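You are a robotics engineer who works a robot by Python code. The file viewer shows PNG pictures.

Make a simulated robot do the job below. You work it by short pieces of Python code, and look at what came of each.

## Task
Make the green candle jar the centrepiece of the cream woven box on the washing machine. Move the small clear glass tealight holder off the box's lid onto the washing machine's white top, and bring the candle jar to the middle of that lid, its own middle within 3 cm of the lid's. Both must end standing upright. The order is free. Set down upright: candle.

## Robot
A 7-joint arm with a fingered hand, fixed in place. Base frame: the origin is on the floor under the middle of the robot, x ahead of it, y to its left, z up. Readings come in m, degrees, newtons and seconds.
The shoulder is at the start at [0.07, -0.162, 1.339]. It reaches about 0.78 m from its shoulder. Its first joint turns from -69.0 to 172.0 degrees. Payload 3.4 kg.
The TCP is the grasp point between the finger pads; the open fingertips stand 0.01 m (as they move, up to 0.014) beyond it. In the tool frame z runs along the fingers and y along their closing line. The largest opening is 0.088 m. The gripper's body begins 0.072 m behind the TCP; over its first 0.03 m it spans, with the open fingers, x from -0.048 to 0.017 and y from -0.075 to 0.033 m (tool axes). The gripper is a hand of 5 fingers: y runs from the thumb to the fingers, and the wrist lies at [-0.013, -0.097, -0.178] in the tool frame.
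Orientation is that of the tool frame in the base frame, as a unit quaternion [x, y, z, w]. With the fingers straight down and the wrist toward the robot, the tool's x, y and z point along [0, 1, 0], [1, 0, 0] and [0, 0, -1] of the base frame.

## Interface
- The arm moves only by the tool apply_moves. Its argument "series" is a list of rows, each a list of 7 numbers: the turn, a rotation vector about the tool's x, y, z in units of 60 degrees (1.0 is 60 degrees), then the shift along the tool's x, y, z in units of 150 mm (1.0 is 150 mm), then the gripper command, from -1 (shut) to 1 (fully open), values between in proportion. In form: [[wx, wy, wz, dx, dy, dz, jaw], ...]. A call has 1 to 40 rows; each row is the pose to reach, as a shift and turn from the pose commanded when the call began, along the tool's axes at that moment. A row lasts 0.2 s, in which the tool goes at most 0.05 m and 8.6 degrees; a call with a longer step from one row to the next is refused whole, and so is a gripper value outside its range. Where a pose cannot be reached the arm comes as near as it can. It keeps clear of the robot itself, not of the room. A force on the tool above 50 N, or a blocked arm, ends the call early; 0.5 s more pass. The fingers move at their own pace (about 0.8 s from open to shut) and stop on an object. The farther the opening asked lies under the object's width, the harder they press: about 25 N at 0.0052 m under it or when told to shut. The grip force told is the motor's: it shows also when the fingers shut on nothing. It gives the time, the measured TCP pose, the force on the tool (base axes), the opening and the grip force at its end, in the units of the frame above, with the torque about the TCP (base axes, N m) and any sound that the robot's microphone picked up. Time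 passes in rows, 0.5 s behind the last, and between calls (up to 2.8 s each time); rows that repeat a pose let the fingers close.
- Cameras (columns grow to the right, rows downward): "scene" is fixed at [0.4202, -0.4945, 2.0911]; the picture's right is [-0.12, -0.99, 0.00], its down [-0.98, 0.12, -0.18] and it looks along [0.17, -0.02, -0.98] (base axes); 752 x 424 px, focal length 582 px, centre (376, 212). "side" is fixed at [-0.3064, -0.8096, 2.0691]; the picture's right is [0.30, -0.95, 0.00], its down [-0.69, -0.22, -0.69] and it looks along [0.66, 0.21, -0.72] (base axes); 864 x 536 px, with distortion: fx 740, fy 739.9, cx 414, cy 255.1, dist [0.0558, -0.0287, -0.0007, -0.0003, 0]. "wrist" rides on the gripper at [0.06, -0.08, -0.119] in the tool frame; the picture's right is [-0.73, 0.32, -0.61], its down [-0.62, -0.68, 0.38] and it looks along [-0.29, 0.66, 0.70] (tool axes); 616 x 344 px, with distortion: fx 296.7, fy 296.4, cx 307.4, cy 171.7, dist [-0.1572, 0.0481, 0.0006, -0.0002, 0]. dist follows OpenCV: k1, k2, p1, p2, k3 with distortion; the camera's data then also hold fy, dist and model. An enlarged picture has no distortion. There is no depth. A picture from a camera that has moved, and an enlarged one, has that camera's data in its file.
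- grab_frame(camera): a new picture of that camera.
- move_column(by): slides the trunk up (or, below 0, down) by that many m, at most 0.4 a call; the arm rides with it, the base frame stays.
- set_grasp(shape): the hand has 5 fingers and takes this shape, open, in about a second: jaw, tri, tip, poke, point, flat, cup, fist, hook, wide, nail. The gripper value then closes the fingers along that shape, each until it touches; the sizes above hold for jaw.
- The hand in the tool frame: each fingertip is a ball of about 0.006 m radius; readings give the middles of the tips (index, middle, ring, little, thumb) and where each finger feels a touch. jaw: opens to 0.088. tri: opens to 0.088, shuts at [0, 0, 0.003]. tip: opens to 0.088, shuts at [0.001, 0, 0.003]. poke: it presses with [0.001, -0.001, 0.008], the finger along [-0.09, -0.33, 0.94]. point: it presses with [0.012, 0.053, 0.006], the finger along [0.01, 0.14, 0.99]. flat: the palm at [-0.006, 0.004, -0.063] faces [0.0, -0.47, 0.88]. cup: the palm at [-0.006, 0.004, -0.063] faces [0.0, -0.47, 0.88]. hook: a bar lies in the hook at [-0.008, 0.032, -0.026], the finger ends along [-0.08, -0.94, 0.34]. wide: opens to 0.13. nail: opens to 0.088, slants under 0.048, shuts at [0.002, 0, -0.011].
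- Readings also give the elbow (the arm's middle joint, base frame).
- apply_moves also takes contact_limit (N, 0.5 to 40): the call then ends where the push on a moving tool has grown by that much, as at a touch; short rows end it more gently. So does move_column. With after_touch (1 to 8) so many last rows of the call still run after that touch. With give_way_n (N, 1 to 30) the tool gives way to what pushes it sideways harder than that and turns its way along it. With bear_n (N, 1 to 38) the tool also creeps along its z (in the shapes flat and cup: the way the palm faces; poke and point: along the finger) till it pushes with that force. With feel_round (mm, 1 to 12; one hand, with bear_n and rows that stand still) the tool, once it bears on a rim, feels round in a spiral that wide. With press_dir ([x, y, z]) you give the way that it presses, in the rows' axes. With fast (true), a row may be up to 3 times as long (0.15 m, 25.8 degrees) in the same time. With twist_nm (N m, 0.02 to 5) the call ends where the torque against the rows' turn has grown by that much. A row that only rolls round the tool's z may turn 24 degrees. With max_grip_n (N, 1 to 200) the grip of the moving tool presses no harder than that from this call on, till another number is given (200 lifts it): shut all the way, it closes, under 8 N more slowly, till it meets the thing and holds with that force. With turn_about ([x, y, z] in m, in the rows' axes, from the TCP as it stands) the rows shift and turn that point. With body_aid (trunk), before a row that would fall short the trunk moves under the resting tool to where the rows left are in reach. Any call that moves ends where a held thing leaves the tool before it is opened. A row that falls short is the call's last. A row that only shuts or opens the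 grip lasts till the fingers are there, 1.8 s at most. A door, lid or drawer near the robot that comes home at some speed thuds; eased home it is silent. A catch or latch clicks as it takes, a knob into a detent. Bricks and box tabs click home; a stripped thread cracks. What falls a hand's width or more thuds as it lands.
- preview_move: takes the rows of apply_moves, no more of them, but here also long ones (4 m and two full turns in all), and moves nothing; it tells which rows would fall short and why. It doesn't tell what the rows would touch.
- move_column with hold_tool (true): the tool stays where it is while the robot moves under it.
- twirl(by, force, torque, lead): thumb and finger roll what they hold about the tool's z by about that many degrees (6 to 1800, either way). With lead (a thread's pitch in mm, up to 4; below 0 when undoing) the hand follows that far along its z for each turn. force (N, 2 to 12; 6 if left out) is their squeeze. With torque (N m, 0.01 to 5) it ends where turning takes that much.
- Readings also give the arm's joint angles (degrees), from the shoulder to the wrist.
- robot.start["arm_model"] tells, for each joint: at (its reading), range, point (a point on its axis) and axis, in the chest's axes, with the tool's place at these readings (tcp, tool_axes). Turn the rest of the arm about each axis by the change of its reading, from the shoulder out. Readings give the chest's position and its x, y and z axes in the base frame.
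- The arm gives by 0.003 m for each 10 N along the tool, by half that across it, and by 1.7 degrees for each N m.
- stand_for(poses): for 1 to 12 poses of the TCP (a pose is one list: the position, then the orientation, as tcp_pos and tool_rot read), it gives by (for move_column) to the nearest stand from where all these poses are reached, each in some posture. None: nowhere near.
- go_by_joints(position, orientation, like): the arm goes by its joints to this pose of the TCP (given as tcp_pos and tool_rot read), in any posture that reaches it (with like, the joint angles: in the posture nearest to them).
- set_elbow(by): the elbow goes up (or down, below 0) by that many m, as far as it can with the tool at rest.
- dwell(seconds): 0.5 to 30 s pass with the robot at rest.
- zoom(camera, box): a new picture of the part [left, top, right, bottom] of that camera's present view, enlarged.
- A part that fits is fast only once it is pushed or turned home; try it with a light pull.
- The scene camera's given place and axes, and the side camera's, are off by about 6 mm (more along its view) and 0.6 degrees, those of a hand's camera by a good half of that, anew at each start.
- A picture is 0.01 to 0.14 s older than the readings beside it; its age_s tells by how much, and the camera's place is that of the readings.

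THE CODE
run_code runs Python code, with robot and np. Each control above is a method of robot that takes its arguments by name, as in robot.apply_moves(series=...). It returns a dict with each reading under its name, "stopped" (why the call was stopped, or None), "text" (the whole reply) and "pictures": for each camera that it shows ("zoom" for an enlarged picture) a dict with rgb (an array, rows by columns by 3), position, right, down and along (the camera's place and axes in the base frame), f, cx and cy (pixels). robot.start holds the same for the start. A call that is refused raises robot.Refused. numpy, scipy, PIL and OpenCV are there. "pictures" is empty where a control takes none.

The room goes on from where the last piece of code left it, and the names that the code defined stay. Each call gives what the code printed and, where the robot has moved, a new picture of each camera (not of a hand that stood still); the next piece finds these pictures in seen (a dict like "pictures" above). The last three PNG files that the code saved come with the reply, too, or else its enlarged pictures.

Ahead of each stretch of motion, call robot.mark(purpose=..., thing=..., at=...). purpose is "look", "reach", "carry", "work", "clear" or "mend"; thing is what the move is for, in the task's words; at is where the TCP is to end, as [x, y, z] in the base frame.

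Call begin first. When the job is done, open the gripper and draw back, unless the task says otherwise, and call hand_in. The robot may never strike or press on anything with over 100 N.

Request:
begin()

```text
The code runs in /workdir/runs/start0.
time: 0.0
tcp_pos: [0.3845, -0.2473, 1.3772]
tool_rot: [0.708, 0.706, 0.001, 0.001]
wrist_force: [-0.6, 0.2, -0.3]
wrist_torque: [-0.02, -0.02, 0.0]
width: 0.0877
grasp_force: 0.1
shape: jaw
fingertips: [[0.0052, 0.0494, 0.001], [-0.009, 0.0501, 0.0026], [-0.0236, 0.0507, 0.0002], [-0.0353, 0.048, -0.0162], [-0.0003, -0.0491, 0.0006]]
joint angles: [4.0, 121.8, 27.4, 124.0, 107.4, -67.9, 47.0]
elbow: [0.0829, -0.4162, 1.5119]
trunk travel left (down, up): [-0.825, 0.115]
chest position: [0.0001, -0.0028, 1.338]
chest axes: [[1.0, 0.0002, 0.0], [-0.0002, 1.0, 0.002], [0.0, -0.002, 1.0]]
at 0 s; pictures: scene, wrist, side
```

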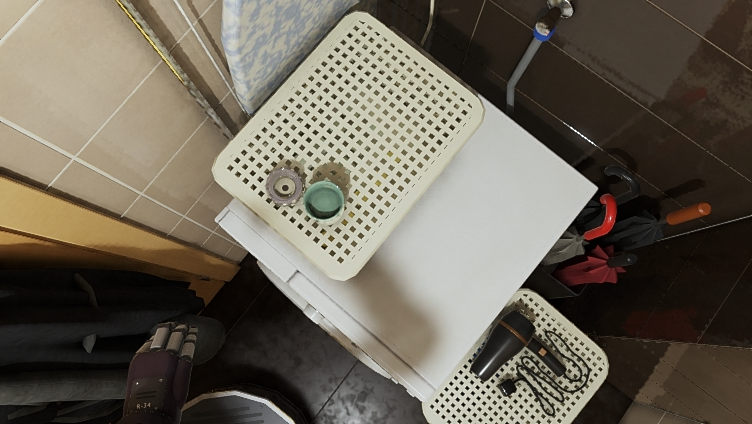

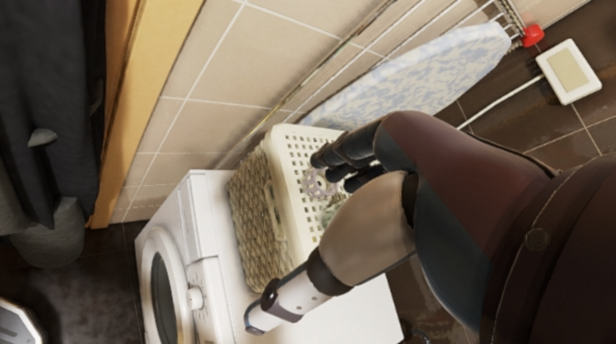

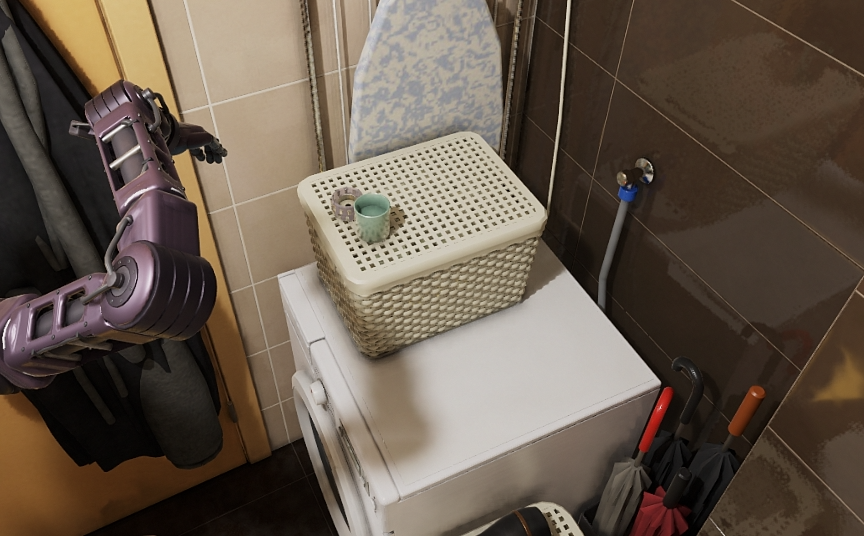

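```python
import numpy as np, cv2
from PIL import Image
print(robot.start.keys())
for k,v in robot.start['pictures'].items():
    print(k,{a:(b if a!='rgb' else b.shape) for a,b in v.items()})
print(robot.start['arm_model'])
z1=robot.zoom(camera='scene',box=[250,150,370,240])
z2=robot.zoom(camera='side',box=[310,170,430,260])
for z in (z1,z2):
    print({a:(b if a!='rgb' else b.shape) for a,b in z['pictures']['zoom'].items()})
```

```text
dict_keys(['stopped', 'text', 'time', 'tcp_pos', 'tool_rot', 'wrist_force', 'wrist_torque', 'width', 'grasp_force', 'shape', 'fingertips', 'joint angles', 'elbow', 'trunk travel left (down, up)', 'chest position', 'chest axes', 'pictures', 'arm_model'])
scene {'position': array([ 0.4202, -0.4945,  2.0911]), 'right': array([-0.1249, -0.9922,  0.    ]), 'down': array([-0.9766,  0.1229, -0.1762]), 'along': array([ 0.1748, -0.022 , -0.9844]), 'f': 582.5, 'cx': 376.0, 'cy': 212.0, 'age_s': 0.031, 'rgb': (424, 752, 3)}
wrist {'position': array([ 0.3041, -0.1879,  1.4953]), 'right': array([ 0.3205, -0.7278,  0.6062]), 'down': array([-0.682 , -0.6214, -0.3855]), 'along': array([ 0.6573, -0.2899, -0.6955]), 'f': 296.7, 'cx': 307.4, 'cy': 171.7, 'fy': 296.4, 'dist': array([-0.1572,  0.0481,  0.0006, -0.0002,  0.    ]), 'model': 'radial', 'age_s': 0.032, 'rgb': (344, 616, 3)}
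side {'position': array([-0.3064, -0.8096,  2.0691]), 'right': array([ 0.299 , -0.9543,  0.    ]), 'down': array([-0.6879, -0.2155, -0.6931]), 'along': array([ 0.6614,  0.2072, -0.7209]), 'f': 740.0, 'cx': 414.0, 'cy': 255.1, 'fy': 739.9, 'dist': array([ 0.0558, -0.0287, -0.0007, -0.0003,  0.    ]), 'model': 'radial', 'age_s': 0.041, 'rgb': (536, 864, 3)}
{'at': [4.02, 121.8, 27.38, 124.04, 107.43, -67.89, 47.01], 'range': [[-66.0, 170.0], [-23.0, 147.0], [-147.0, 147.0], [2.0, 144.0], [-164.0, 164.0], [-81.0, 81.0], [-172.0, 172.0]], 'point': [[0.07, -0.0924, 0.0002], [0.07, -0.1589, 0.0003], [0.0666, -0.2376, 0.0492], [0.0831, -0.4142, 0.1761], [0.1571, -0.3739, 0.2024], [0.287, -0.2537, 0.2164], [0.3202, -0.2539, 0.1726]], 'axis': [[0.0, -1.0, 0.002], [-0.9975, -0.0001, -0.07], [-0.0369, -0.8488, 0.5274], [-0.5116, 0.4694, 0.7196], [0.732, 0.6767, 0.079], [0.5825, -0.6818, 0.4426], [0.6029, -0.0028, -0.7978]], 'slides': [False, False, False, False, False, False, False], 'tcp': [0.3842, -0.2417, 0.0387], 'tool_axes': [[0.0016, 1.0, -0.0023], [1.0, -0.0016, 0.0014], [0.0014, -0.0023, -1.0]]}
{'position': array([ 0.4202, -0.4945,  2.0911]), 'right': array([-0.1249, -0.9922,  0.    ]), 'down': array([-0.9766,  0.1229, -0.1762]), 'along': array([ 0.1748, -0.022 , -0.9844]), 'f': 2744.1, 'cx': 686.9, 'cy': 292.1, 'age_s': 0.031, 'rgb': (424, 752, 3)}
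{'position': array([-0.3064, -0.8096,  2.0691]), 'right': array([ 0.299 , -0.9543,  0.    ]), 'down': array([-0.6879, -0.2155, -0.6931]), 'along': array([ 0.6614,  0.2072, -0.7209]), 'f': 4422.6, 'cx': 694.5, 'cy': 508.1, 'age_s': 0.041, 'rgb': (538, 864, 3)}
at 0 s; pictures: 002_zoom.png, 003_zoom.png
```

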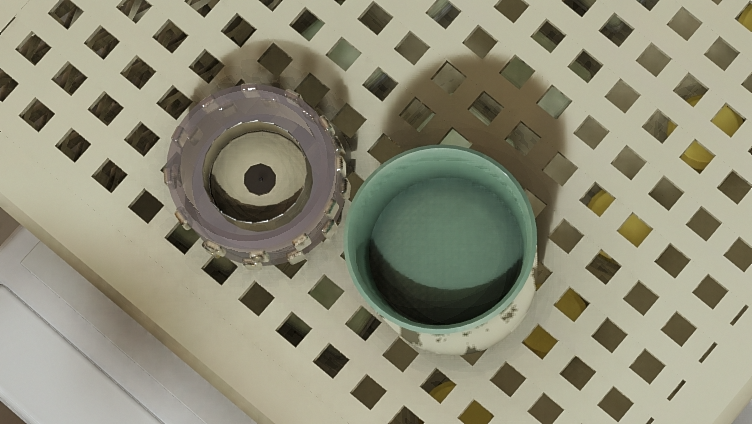

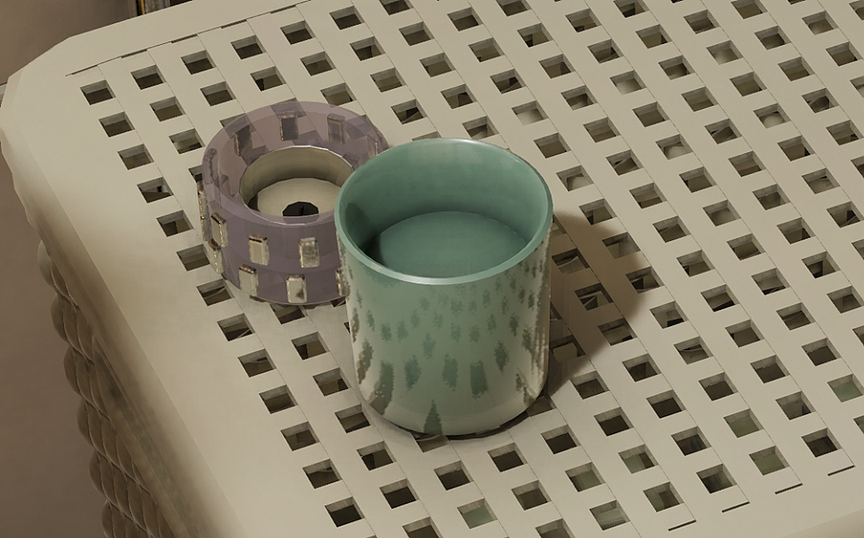

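```python
Z1=z1['pictures']['zoom'];Z2=z2['pictures']['zoom']
z3=robot.zoom(camera='scene',box=[190,0,510,300])['pictures']['zoom']
z4=robot.zoom(camera='side',box=[270,110,580,380])['pictures']['zoom']
for z in (z3,z4):
    print({a:(b if a!='rgb' else b.shape) for a,b in z.items()})
def save(p,name,s=2):
    im=Image.fromarray(p['rgb']); im=im.resize((im.width*s,im.height*s),Image.LANCZOS); im.save(name)
save(z3,'a.png');save(z4,'b.png')
```

```text
{'position': array([ 0.4202, -0.4945,  2.0911]), 'right': array([-0.1249, -0.9922,  0.    ]), 'down': array([-0.9766,  0.1229, -0.1762]), 'along': array([ 0.1748, -0.022 , -0.9844]), 'f': 823.2, 'cx': 412.7, 'cy': 299.6, 'age_s': 0.031, 'rgb': (424, 752, 3)}
{'position': array([-0.3064, -0.8096,  2.0691]), 'right': array([ 0.299 , -0.9543,  0.    ]), 'down': array([-0.6879, -0.2155, -0.6931]), 'along': array([ 0.6614,  0.2072, -0.7209]), 'f': 1476.0, 'cx': 410.1, 'cy': 288.5, 'age_s': 0.041, 'rgb': (538, 864, 3)}
at 0 s; pictures: a.png, b.png
```

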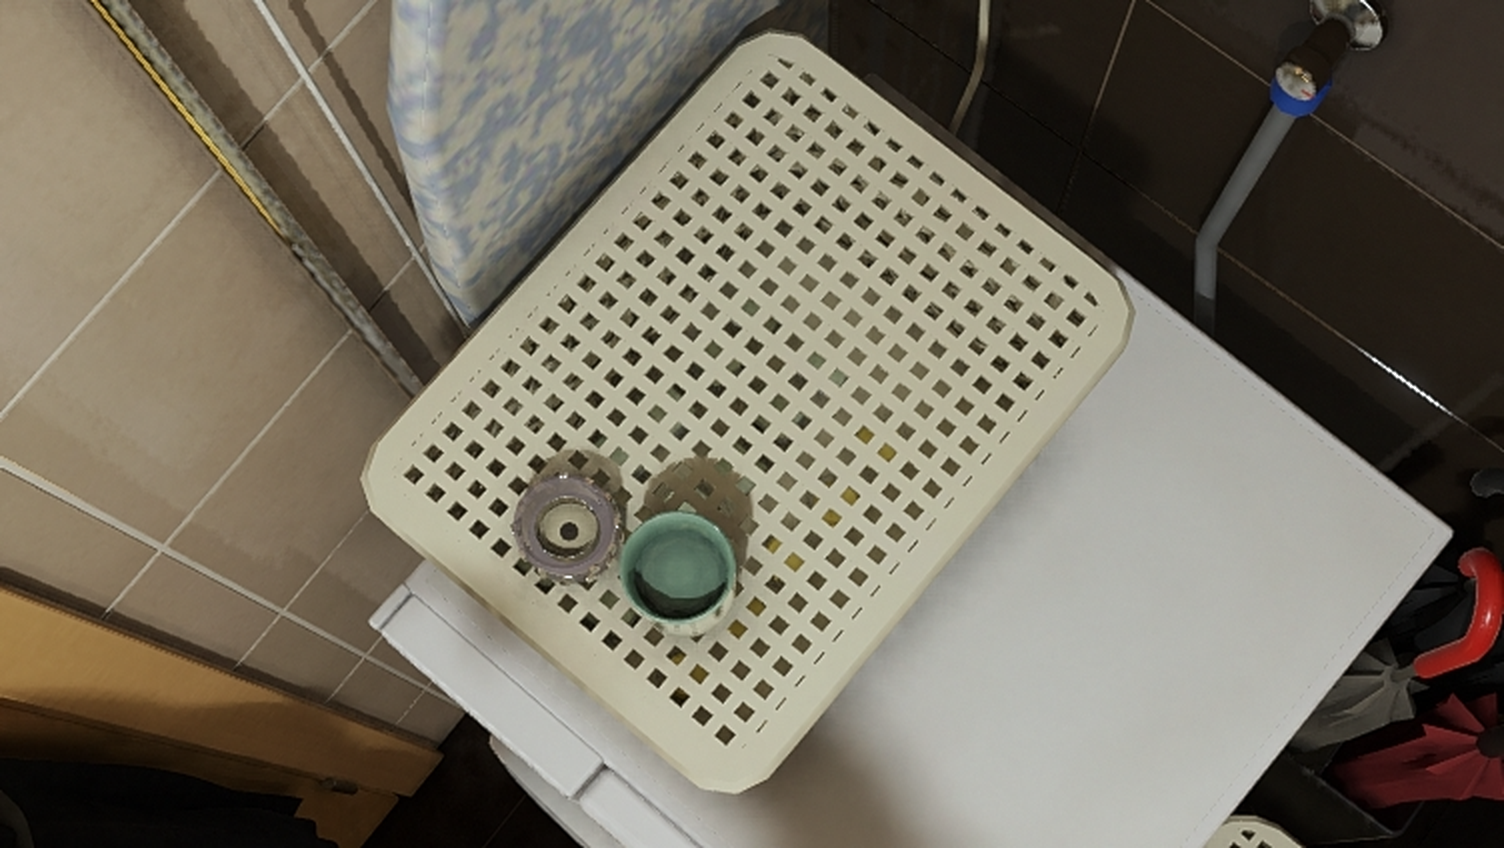

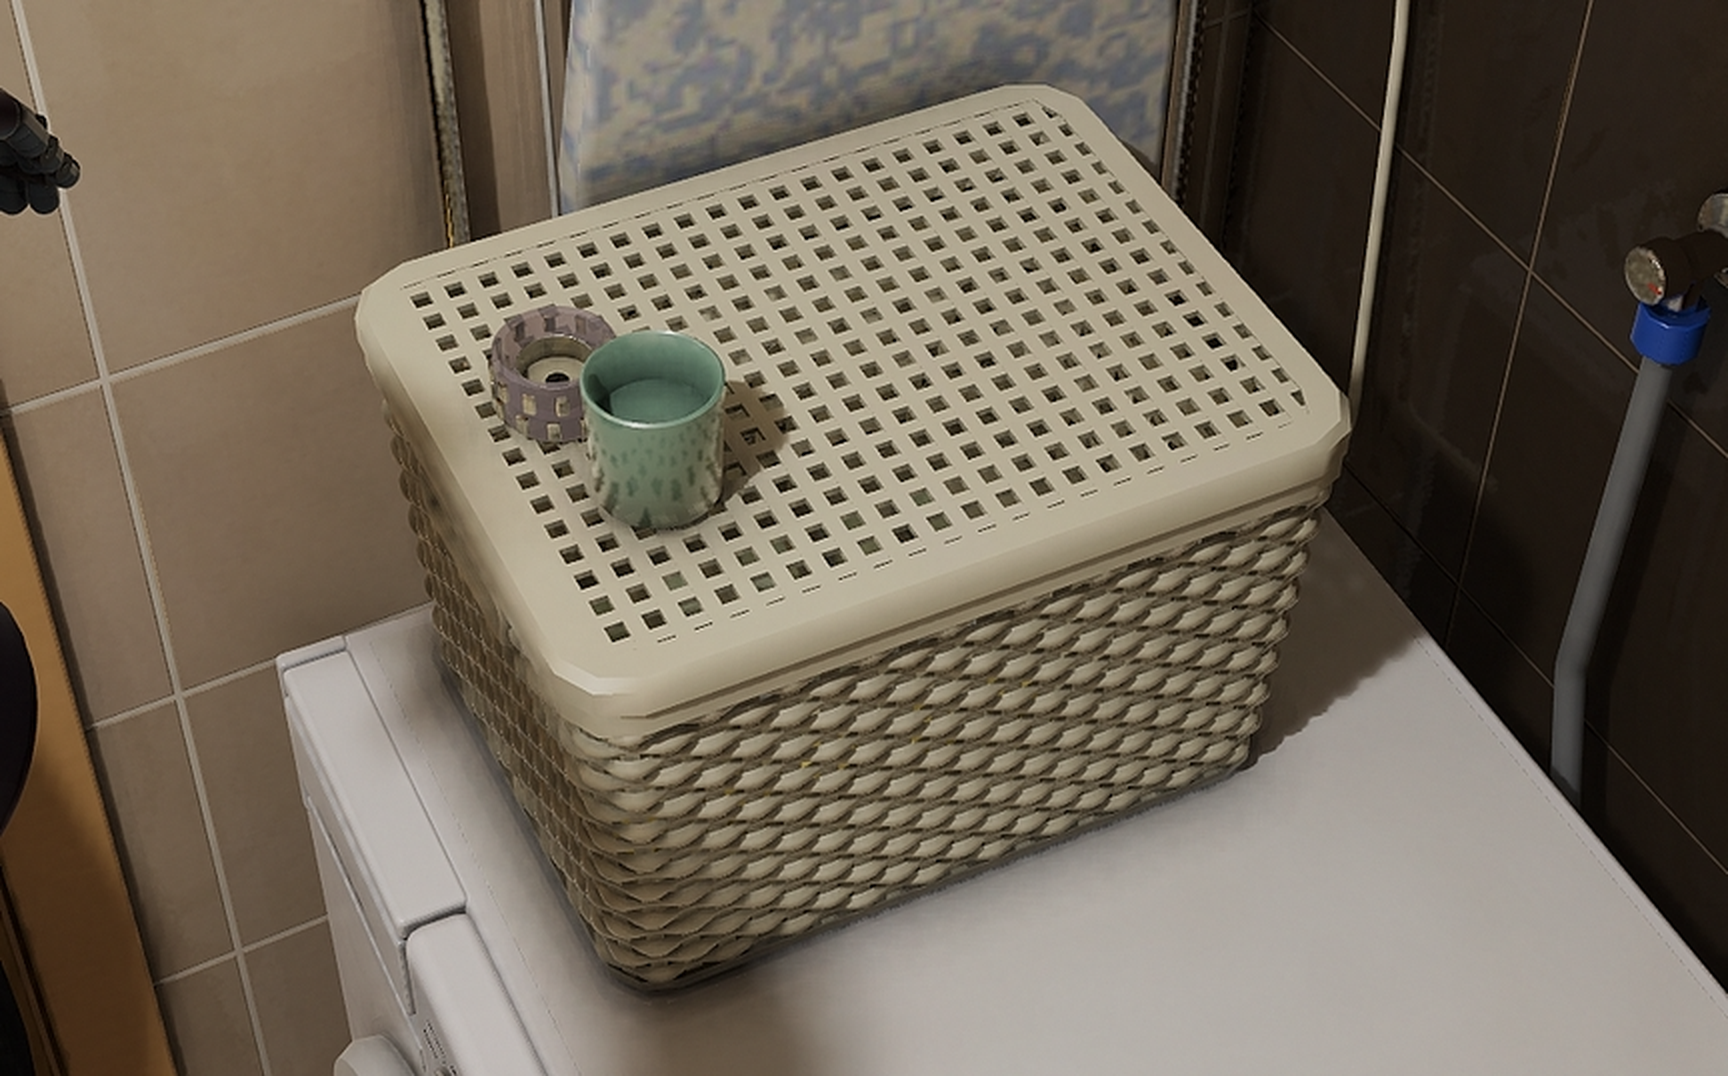

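```python
def ray(p,u,v):
    if 'dist' in p and p.get('dist') is not None:
        K=np.array([[p['f'],0,p['cx']],[0,p.get('fy',p['f']),p['cy']],[0,0,1]])
        x,y=cv2.undistortPointsIter(np.array([[[u,v]]],float),K,np.array(p['dist']),None,None,(3,100,1e-9))[0,0]
    else:
        x=(u-p['cx'])/p['f'];y=(v-p['cy'])/p['f']
    d=p['along']+x*p['right']+y*p['down']
    return np.array(p['position']),d/np.linalg.norm(d)
def tri(*rs):
    A=np.zeros((3,3));b=np.zeros(3)
    for o,d in rs:
        M=np.eye(3)-np.outer(d,d);A+=M;b+=M@o
    X=np.linalg.solve(A,b)
    return X,[np.linalg.norm((np.eye(3)-np.outer(d,d))@(X-o)) for o,d in rs]
def onz(p,u,v,z):
    o,d=ray(p,u,v);return o+d*(z-o[2])/d[2]
def proj(p,X):
    X=np.atleast_2d(X)-p['position']
    c=np.stack([X@p['right'],X@p['down'],X@p['along']],1)
    x=c[:,0]/c[:,2];y=c[:,1]/c[:,2]
    if p.get('dist') is not None:
        k1,k2,p1,p2,k3=p['dist'];r2=x*x+y*y;f=1+k1*r2+k2*r2**2+k3*r2**3
        x,y=x*f+2*p1*x*y+p2*(r2+2*x*x),y*f+p1*(r2+2*y*y)+2*p2*x*y
    return np.stack([p['f']*x+p['cx'],p.get('fy',p['f'])*y+p['cy']],1)
np.set_printoptions(precision=4,suppress=True)
pairs={'hole NL':((413,474),(421,300)),'hole NR':((724,735),(617,632)),'hole FL':((769,78),(1022,120)),'hole FR':((1075,316),(1272,407)),
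'wash NL':((372,622),(279,657)),'wash seam':((604,766),(465,908)),'seam2':((409,590),(344,640))}
for k,(a,b) in pairs.items():
    print(k,tri(ray(z3,a[0]/2,a[1]/2),ray(z4,b[0]/2,b[1]/2)))
S=robot.start['pictures']
print('wash FR',tri(ray(S['scene'],598,188),ray(S['side'],661,383)))
print('wash NR',tri(ray(S['scene'],437,389),ray(S['side'],400,499)))
print('jar rim',tri(ray(Z1,440,239),ray(Z2,443,210)))
print('wick',tri(ray(Z1,260,179),ray(Z2,300,211)))
print('holder top',tri(ray(Z1,254,170),ray(Z2,296,163)))
```

```text
hole NL (array([ 0.7091, -0.2763,  1.0962]), [np.float64(0.004644177835073834), np.float64(0.00464417783507386)])
hole NR (array([ 0.5233, -0.4496,  1.0977]), [np.float64(0.0044046274050207205), np.float64(0.004404627405020745)])
hole FL (array([ 0.948 , -0.5269,  1.0908]), [np.float64(0.003774186768980363), np.float64(0.0037741867689803595)])
hole FR (array([ 0.7607, -0.7008,  1.0934]), [np.float64(0.004072945815101228), np.float64(0.0040729458151012605)])
wash NL (array([ 0.6704, -0.1784,  0.8385]), [np.float64(0.005201732511997479), np.float64(0.005201732511997451)])
wash seam (array([ 0.5383, -0.3445,  0.8361]), [np.float64(0.005504453393950141), np.float64(0.0055044533939500135)])
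seam2 (array([ 0.6914, -0.2092,  0.8407]), [np.float64(0.005211479626761086), np.float64(0.005211479626761236)])
wash FR (array([ 0.6379, -1.0214,  0.8308]), [np.float64(0.004169798659962507), np.float64(0.004169798659962453)])
wash NR (array([ 0.2566, -0.6048,  0.8258]), [np.float64(0.002526718592649382), np.float64(0.0025267185926494354)])
jar rim (array([ 0.6145, -0.4372,  1.1687]), [np.float64(0.004093791299995106), np.float64(0.004093791299995145)])
wick (array([ 0.6562, -0.3712,  1.1143]), [np.float64(0.004270444893919539), np.float64(0.004270444893919538)])
holder top (array([ 0.6544, -0.3722,  1.1366]), [np.float64(0.004164752839332229), np.float64(0.00416475283933209)])
at 0 s; pictures: none, as the robot has not moved
```

```python
w1=robot.zoom(camera='wrist',box=[170,100,390,260])['pictures']['zoom']
h1=robot.zoom(camera='scene',box=[110,310,230,424])['pictures']['zoom']
h2=robot.zoom(camera='side',box=[150,100,250,180])['pictures']['zoom']
for z in (w1,h1,h2):
    print({a:(b if a!='rgb' else b.shape) for a,b in z.items()})
from scipy.spatial.transform import Rotation as Rot
st=robot.start
R0=Rot.from_quat(st['tool_rot']);p0=np.array(st['tcp_pos'])
tips=p0+R0.apply(st['fingertips'])
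def ov(p,pts,name,s=2):
    im=cv2.resize(p['rgb'],None,fx=s,fy=s,interpolation=cv2.INTER_CUBIC)
    for u,v in proj(p,pts):
        cv2.circle(im,(int(round(u*s)),int(round(v*s))),3,(255,0,0),-1)
    Image.fromarray(im).save(name)
ov(w1,np.array([[0.7091,-0.2763,1.0962],[0.5233,-0.4496,1.0977],[0.6544,-0.3722,1.1366],[0.6145,-0.4372,1.1687],[0.6704,-0.1784,0.8385],[0.5383,-0.3445,0.8361]]),'a.png')
ov(h1,tips,'b.png');ov(h2,tips,'c.png')
```

```text
{'position': array([ 0.3041, -0.1879,  1.4953]), 'right': array([ 0.3205, -0.7278,  0.6062]), 'down': array([-0.682 , -0.6214, -0.3855]), 'along': array([ 0.6573, -0.2899, -0.6955]), 'f': 613.4, 'cx': 369.2, 'cy': 154.9, 'age_s': 0.032, 'rgb': (346, 616, 3)}
{'position': array([ 0.4202, -0.4945,  2.0911]), 'right': array([-0.1249, -0.9922,  0.    ]), 'down': array([-0.9766,  0.1229, -0.1762]), 'along': array([ 0.1748, -0.022 , -0.9844]), 'f': 2166.4, 'cx': 1142.2, 'cy': -364.5, 'age_s': 0.031, 'rgb': (424, 752, 3)}
{'position': array([-0.3064, -0.8096,  2.0691]), 'right': array([ 0.299 , -0.9543,  0.    ]), 'down': array([-0.6879, -0.2155, -0.6931]), 'along': array([ 0.6614,  0.2072, -0.7209]), 'f': 4986.4, 'cx': 1864.1, 'cy': 1039.2, 'age_s': 0.041, 'rgb': (538, 864, 3)}
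at 0 s; pictures: a.png, b.png, c.png
```

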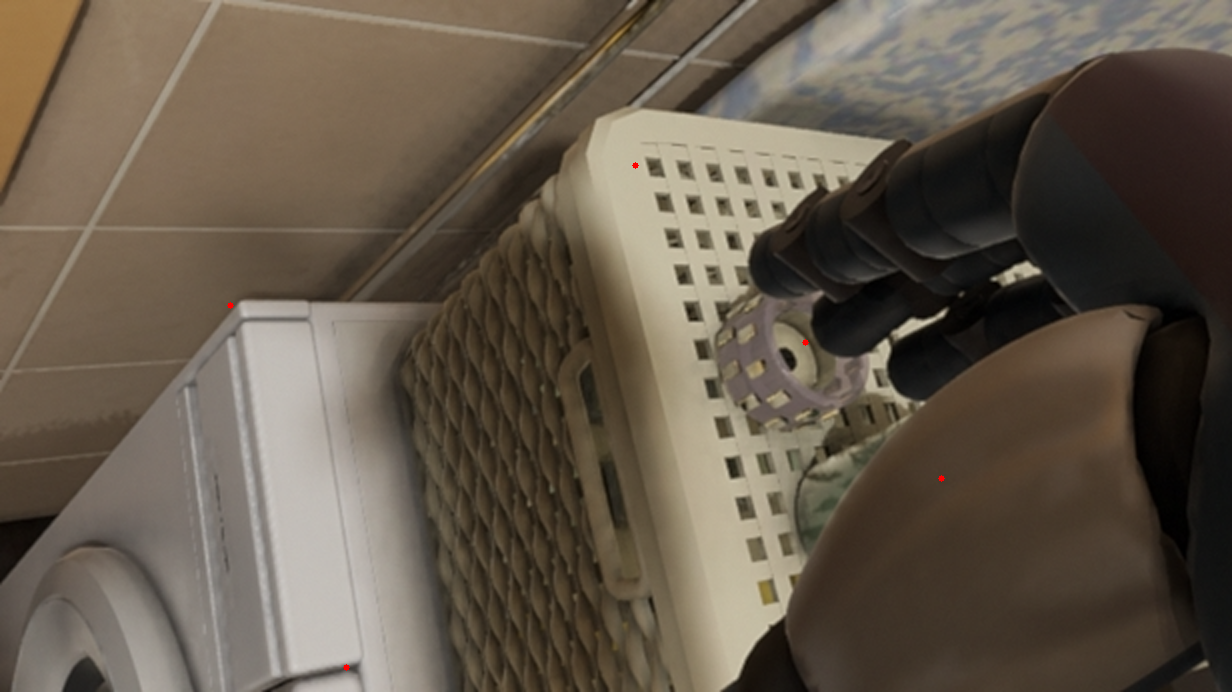

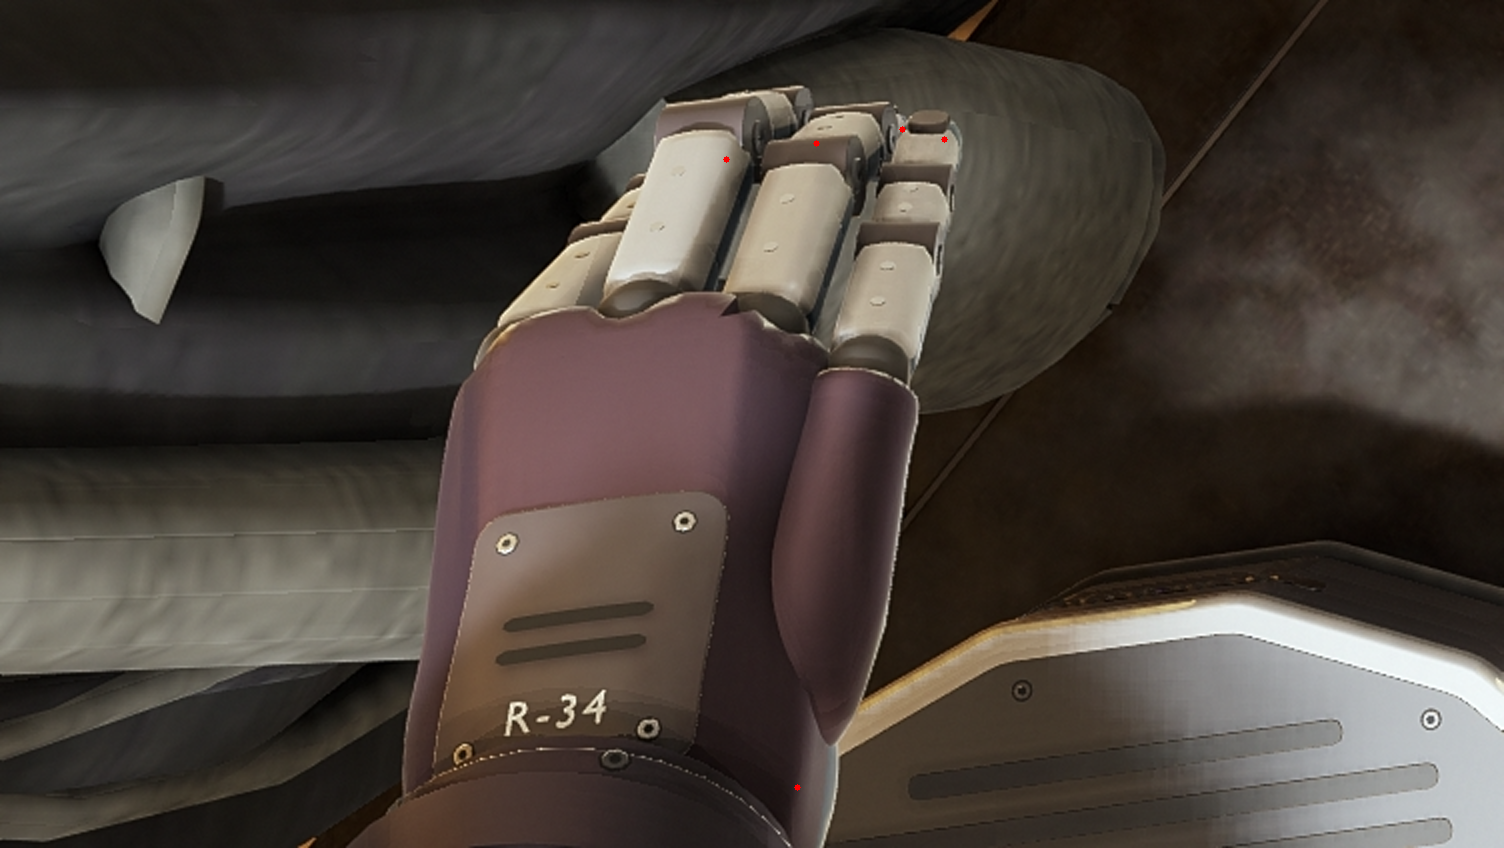

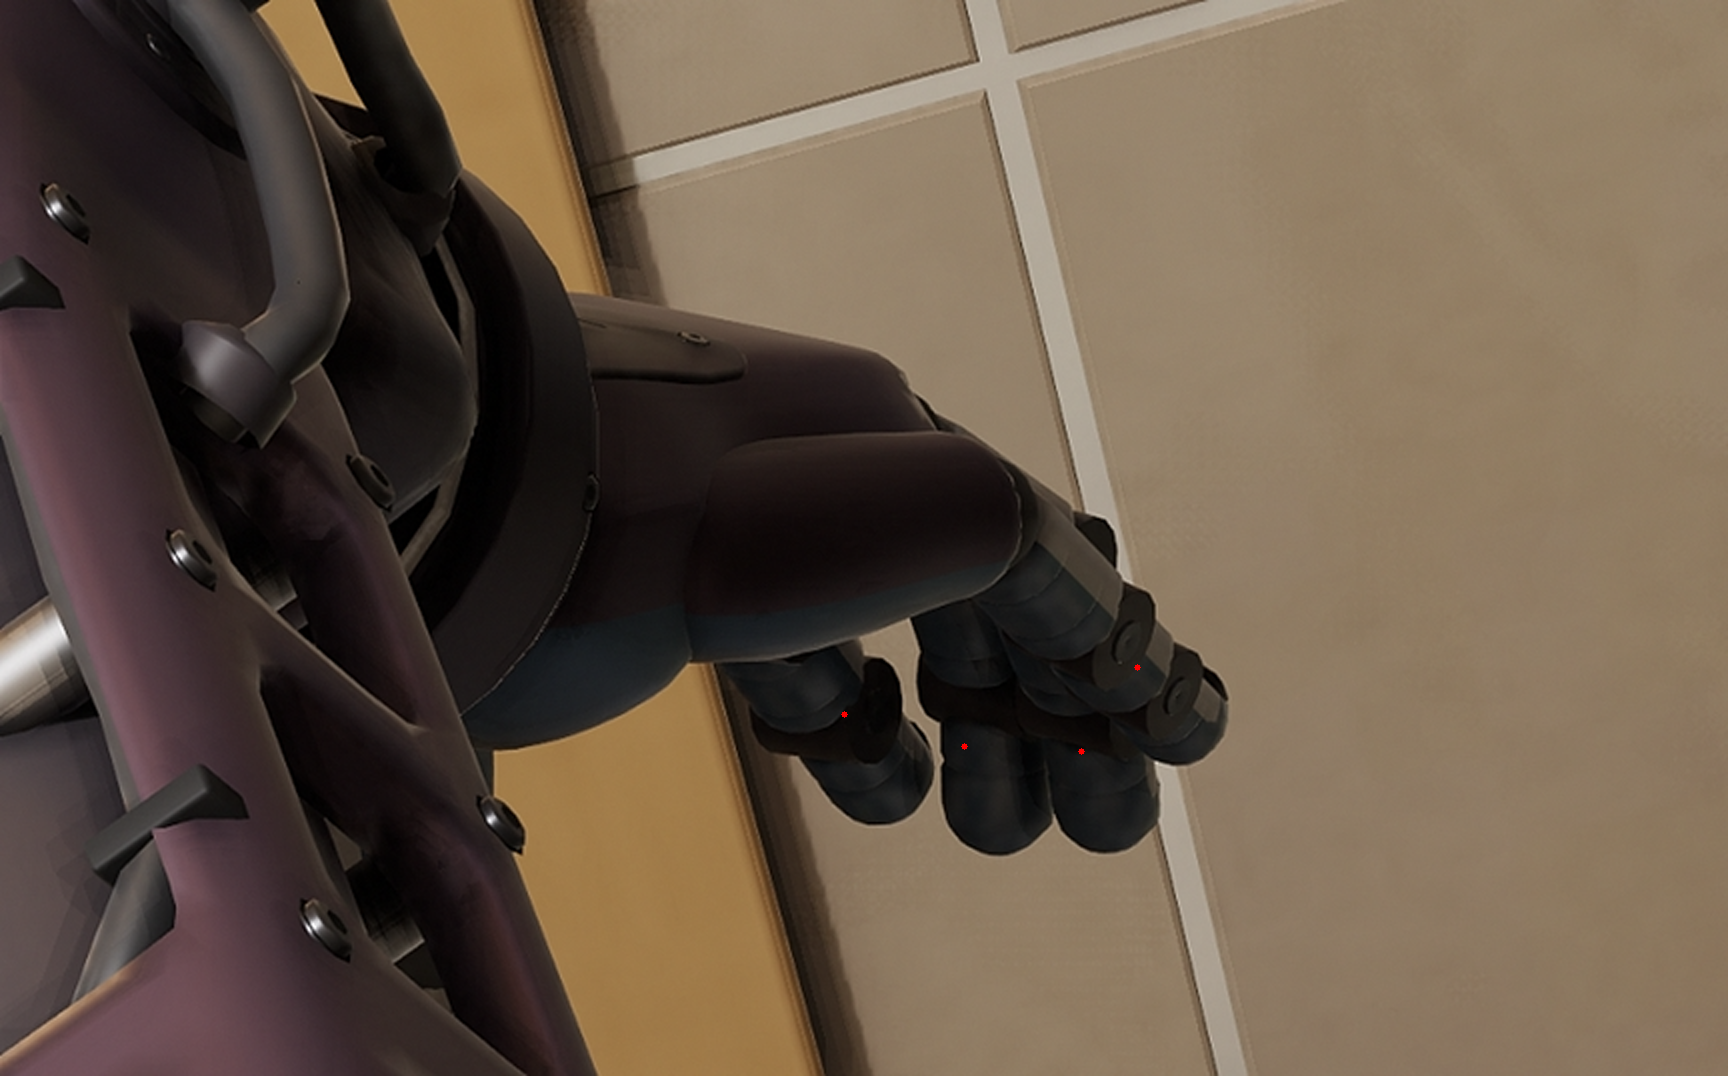

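```python
from scipy.optimize import least_squares
def corr(p,c,toolR=None):
    q=dict(p)
    t=c[:3];r=c[3:]
    if toolR is not None:
        t=toolR.apply(t);r=toolR.apply(r)
    Rr=Rot.from_rotvec(r)
    q['position']=np.array(p['position'])+t
    for k in('right','down','along'): q[k]=Rr.apply(p[k])
    return q
# nominal open tips
tipsT=np.array([[0.005,0.049,0.002],[-0.009,0.05,0.003],[-0.0233,0.0503,0],[-0.0357,0.048,-0.016],[0,-0.0495,0.001]])
tips=p0+R0.apply(tipsT)
obs=[] # (camname,pic,toolR,pointname,uv,sigma_px)
def add(cam,p,name,uv,s=2,sig=1.0,tR=None): obs.append((cam,p,tR,name,np.array(uv)/s,sig))
for k,(a,b) in pairs.items():
    add('scene',z3,k,a,sig=0.7 if 'hole' in k else 1.5);add('side',z4,k,b,sig=0.7 if 'hole' in k else 2)
add('scene',S['scene'],'wash FR',(598,188),1,1);add('side',S['side'],'wash FR',(661,383),1,1.5)
add('scene',Z1,'wick',(260,179),1,2);add('side',Z2,'wick',(300,210),1,3)
add('scene',Z1,'jar rim',(440,239),1,2);add('side',Z2,'jar rim',(443,210),1,3)
add('wrist',w1,'hole NL',(654,167),tR=R0,sig=.7);add('wrist',w1,'wick',(787,358),tR=R0,sig=1.5)
add('wrist',w1,'wash NL',(241,303),tR=R0,sig=2);add('wrist',w1,'seam2',(308,303),tR=R0,sig=2);add('wrist',w1,'wash seam',(358,665),tR=R0,sig=2)
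# 12th hole along near row
add('wrist',w1,'hole N11',(767,591),tR=R0,sig=.7);add('scene',z3,'hole N11',(656,677),sig=.7);add('side',z4,'hole N11',(570,555),sig=.7)
fixed={'t%d'%i:tips[i] for i in range(5)}
for i,uv in enumerate([(878,770),(995,800),(1106,800),(1176,712)]): add('side',h2,'t%d'%i,uv,sig=4)
add('scene',h1,'t3',(926,145),sig=5)
for i,uv in enumerate([(780,262),(843,325),(920,368)]): add('wrist',w1,'t%d'%i,uv,tR=R0,sig=3)
def BA(obs,fixed,verbose=True):
    names=sorted({o[3] for o in obs}-set(fixed))
    X0=[tri(*[ray(o[1],*o[4]) for o in obs if o[3]==n])[0] for n in names]
    cams=['scene','side','wrist']
    def unpack(x):
        C={c:x[6*i:6*i+6] for i,c in enumerate(cams)}
        P=dict(fixed);P.update({n:x[18+3*i:21+3*i] for i,n in enumerate(names)})
        return C,P
    def res(x):
        C,P=unpack(x);r=[]
        for cam,p,tR,n,uv,sig in obs:
            r+=list((proj(corr(p,C[cam],tR),P[n])[0]-uv)/sig)
        for c in cams:
            k=0.55 if c=='wrist' else 1
            r+=list(C[c][:3]/(0.005*k))+list(C[c][3:]/np.radians(0.45*k))
        hz=np.array([P[n][2] for n in names if n.startswith('hole')])
        r+=list((hz-hz.mean())/0.0005)
        return np.array(r)
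    s=least_squares(res,np.r_[np.zeros(18),np.ravel(X0)])
    C,P=unpack(s.x)
    cov=np.linalg.inv(s.jac.T@s.jac);sd=np.sqrt(np.diag(cov))
    if verbose:
        print('cost',s.cost)
        for c in cams: print(c,C[c][:3],np.degrees(C[c][3:]))
        for i,n in enumerate(names): print(n,P[n],sd[18+3*i:21+3*i])
        for o,r in zip(obs,s.fun[:2*len(obs)].reshape(-1,2)):
            if np.abs(r).max()>1.5: print('res',o[0],o[3],r)
    return C,P
C,P=BA(obs,fixed)
```

```text
cost 6.414126423884022
scene [-0.0015 -0.0014  0.0003] [-0.2012 -0.1337 -0.133 ]
side [ 0.0001  0.0031 -0.0007] [ 0.0847 -0.254   0.0386]
wrist [-0.      0.0004 -0.003 ] [ 0.0874 -0.1003 -0.1324]
hole FL [ 0.9374 -0.5288  1.1099] [0.0036 0.002  0.0022]
hole FR [ 0.7543 -0.7     1.1099] [0.0032 0.0021 0.0022]
hole N11 [ 0.5608 -0.4147  1.1099] [0.0017 0.0011 0.0021]
hole NL [ 0.7045 -0.281   1.1101] [0.0023 0.0012 0.0022]
hole NR [ 0.5214 -0.4516  1.11  ] [0.0018 0.0012 0.0022]
jar rim [ 0.6112 -0.4394  1.1812] [0.002  0.0012 0.0024]
seam2 [ 0.6907 -0.2124  0.8545] [0.0042 0.0024 0.0065]
wash FR [ 0.6336 -1.0166  0.8503] [0.0051 0.0045 0.0076]
wash NL [ 0.6681 -0.183   0.8532] [0.0041 0.0025 0.0066]
wash seam [ 0.5376 -0.3477  0.851 ] [0.003  0.002  0.0056]
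wick [ 0.6528 -0.374   1.1271] [0.0021 0.0012 0.0024]
at 0 s; pictures: none, as the robot has not moved
```

```python
cZ1=corr(Z1,C['scene']);cZ2=corr(Z2,C['side']);cz3=corr(z3,C['scene']);cz4=corr(z4,C['side'])
def circ(c,r,z,n=72):
    a=np.linspace(0,2*np.pi,n);return np.stack([c[0]+r*np.cos(a),c[1]+r*np.sin(a),np.full(n,z)],1)
def ovl(p,curves,name,s=2,cols=[(255,0,0),(0,0,255),(255,255,0),(255,0,255),(0,255,255)]):
    im=cv2.resize(p['rgb'],None,fx=s,fy=s,interpolation=cv2.INTER_CUBIC)
    for i,cv in enumerate(curves):
        cv2.polylines(im,[np.round(proj(p,cv)*s).astype(np.int32)],False,cols[i%len(cols)],1,cv2.LINE_AA)
    Image.fromarray(im).save(name)
for uv in [(343,238),(537,238),(440,145),(440,334)]: print('jar',onz(cZ1,*uv,1.1812))
print('holder top',tri(ray(cZ1,254,170),ray(cZ2,296,163)))
for uv in [(166,170),(342,170),(254,86),(254,254)]: print('hold',onz(cZ1,*uv,1.148))
jar=np.array([0.6112,-0.4394]);hol=np.array([0.6520,-0.3745])
cur=[circ(jar,.0328,1.1812),circ(jar,.031,1.11),circ(hol,.031,1.147),circ(hol,.032,1.11)]
ovl(cZ1,cur,'a.png');ovl(cZ2,cur,'b.png')
edge={'L':[(383,437),(745,46)],'F':[(806,38),(1113,275)],'R':[(1122,350),(768,778)],'N':[(695,786),(372,512)]}
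E={k:[onz(cz3,u/2,v/2,1.108) for u,v in e] for k,e in edge.items()}
print(E); print(np.mean([p for e in E.values() for p in e],0))
print(np.mean([P['hole '+k] for k in('NL','NR','FL','FR')],0))
```

```text
jar [ 0.6156 -0.4069  1.1812]
jar [ 0.6073 -0.4719  1.1812]
jar [ 0.6436 -0.443   1.1812]
jar [ 0.5788 -0.4357  1.1812]
holder top (array([ 0.6506, -0.3752,  1.1497]), [np.float64(0.00011124229341744), np.float64(0.00011124229341741534)])
hold [ 0.655  -0.3444  1.148 ]
hold [ 0.6472 -0.4058  1.148 ]
hold [ 0.6814 -0.3781  1.148 ]
hold [ 0.6211 -0.3721  1.148 ]
{'L': [array([ 0.7312, -0.2637,  1.108 ]), array([ 0.9628, -0.5165,  1.108 ])], 'F': [array([ 0.9634, -0.5563,  1.108 ]), array([ 0.7786, -0.7279,  1.108 ])], 'R': [array([ 0.7291, -0.7257,  1.108 ]), array([ 0.4927, -0.4741,  1.108 ])], 'N': [array([ 0.4935, -0.4305,  1.108 ]), array([ 0.6846, -0.2532,  1.108 ])]}
[ 0.7295 -0.4935  1.108 ]
[ 0.7294 -0.4903  1.11  ]
at 0 s; pictures: a.png, b.png
```

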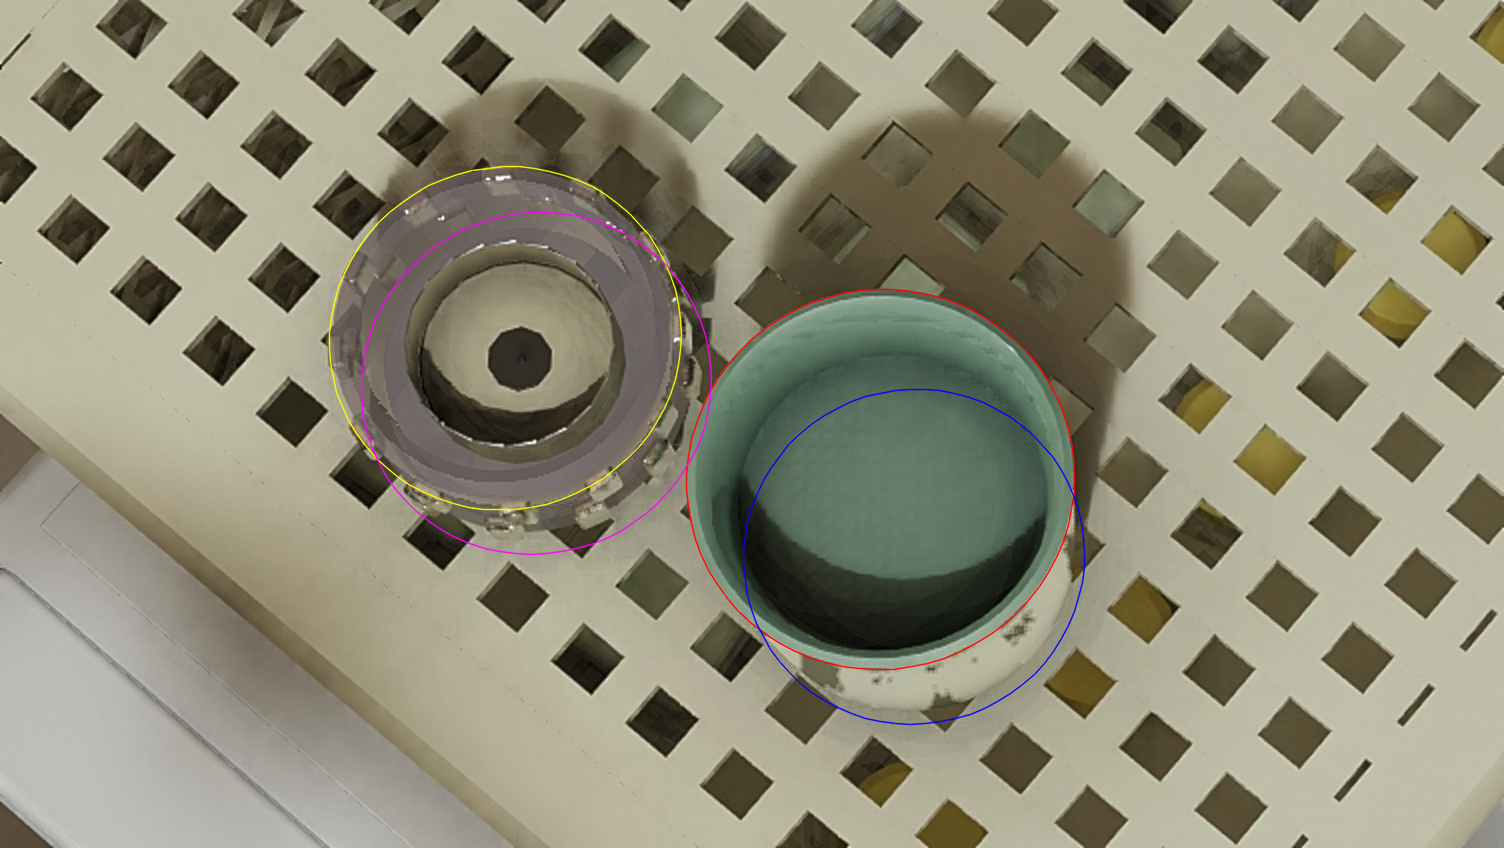

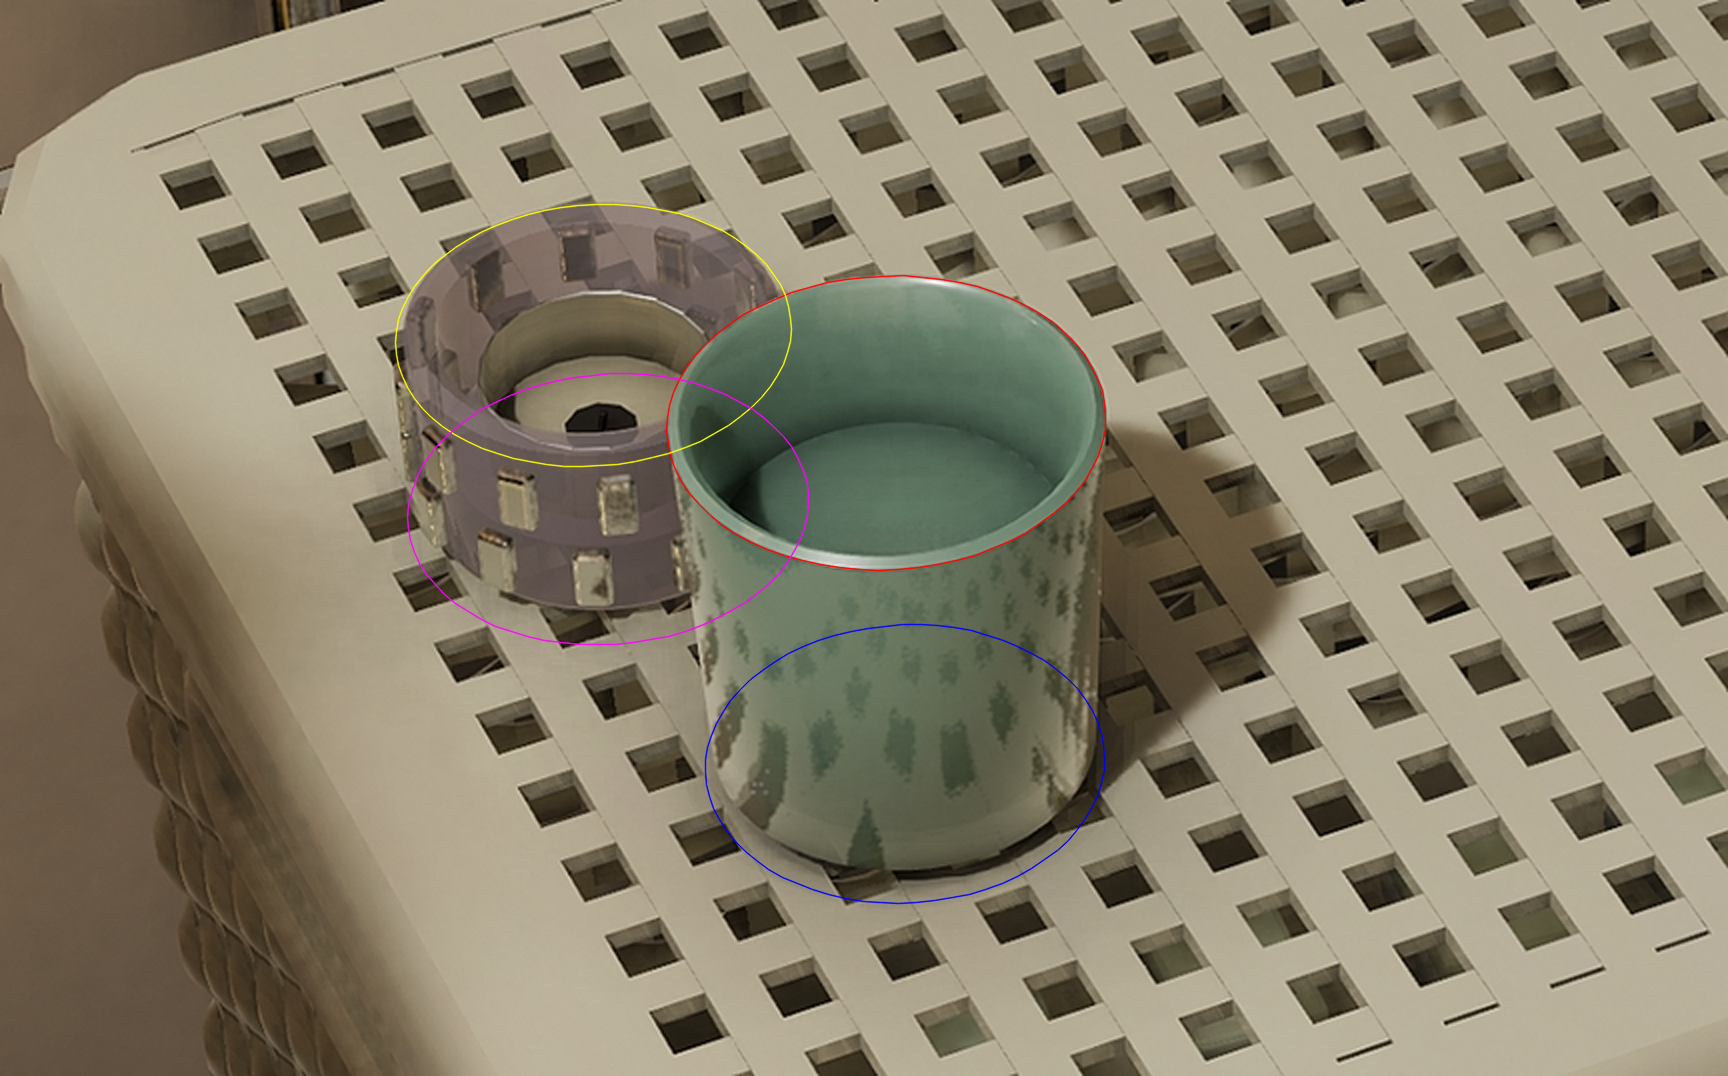

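```python
LID=1.110;TOP=0.850
mid=np.array([0.7295,-0.4935])
def sideR(yaw,tilt):
    a=np.radians(yaw);t=np.radians(tilt)
    f=np.array([np.cos(a),np.sin(a),0]);u=np.array([0,0,1.])
    z=f*np.cos(t)-u*np.sin(t);x=f*np.sin(t)+u*np.cos(t);y=np.cross(z,x)
    return Rot.from_matrix(np.stack([x,y,z],1))
def downR(yaw): return sideR(yaw+90,90)
def pose(p,R): return [float(v) for v in list(p)+list(R.as_quat())]
AM=robot.start['arm_model']
def fk(q):
    R=Rot.identity();t=np.zeros(3);pts=[]
    for i in range(7):
        pt=np.array(AM['point'][i]);pts.append(R.apply(pt)+t)
        Ri=Rot.from_rotvec(np.array(AM['axis'][i])/np.linalg.norm(AM['axis'][i])*np.radians(q[i]-AM['at'][i]))
        t=t+R.apply(pt-Ri.apply(pt));R=R*Ri
    return R.apply(AM['tcp'])+t,R*Rot.from_matrix(np.array(AM['tool_axes']).T),np.array(pts)
print(np.linalg.norm(np.diff(np.array(AM['point'])[[1,3,5]],axis=0),axis=1))
print(downR(0).as_quat())
for tilt in (20,25,30,35,40):
    R=sideR(4,tilt)
    r=robot.stand_for(poses=[pose([*jar,1.16],R),pose([*mid,1.16],R),pose([*mid,1.19],R)])
    print(tilt,r['text'])
cS=corr(S['scene'],C['scene']);cD=corr(S['side'],C['side'])
print([onz(cS,*uv,TOP) for uv in [(216,221),(598,188),(437,389)]],onz(cD,400,499,TOP),onz(cD,375,361,TOP),onz(cD,527,302,TOP))
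spot=np.array([0.455,-0.632])
r=robot.stand_for(poses=[pose([*hol,1.13],downR(-25)),pose([*hol,1.20],downR(-25)),pose([*spot,0.87],downR(-48))]);print(r['text'])
```

```text
[0.3103 0.2626]
[ 0.7071  0.7071  0.     -0.    ]
20 by: -0.1
25 by: None
30 by: None
35 by: None
40 by: None
[array([ 0.6662, -0.1835,  0.85  ]), array([ 0.6335, -1.0166,  0.85  ]), array([ 0.2598, -0.6058,  0.85  ])] [ 0.2529 -0.6054  0.85  ] [ 0.5148 -0.4663  0.85  ] [ 0.7602 -0.7272  0.85  ]
by: None
at 0 s; pictures: scene, wrist, side
```

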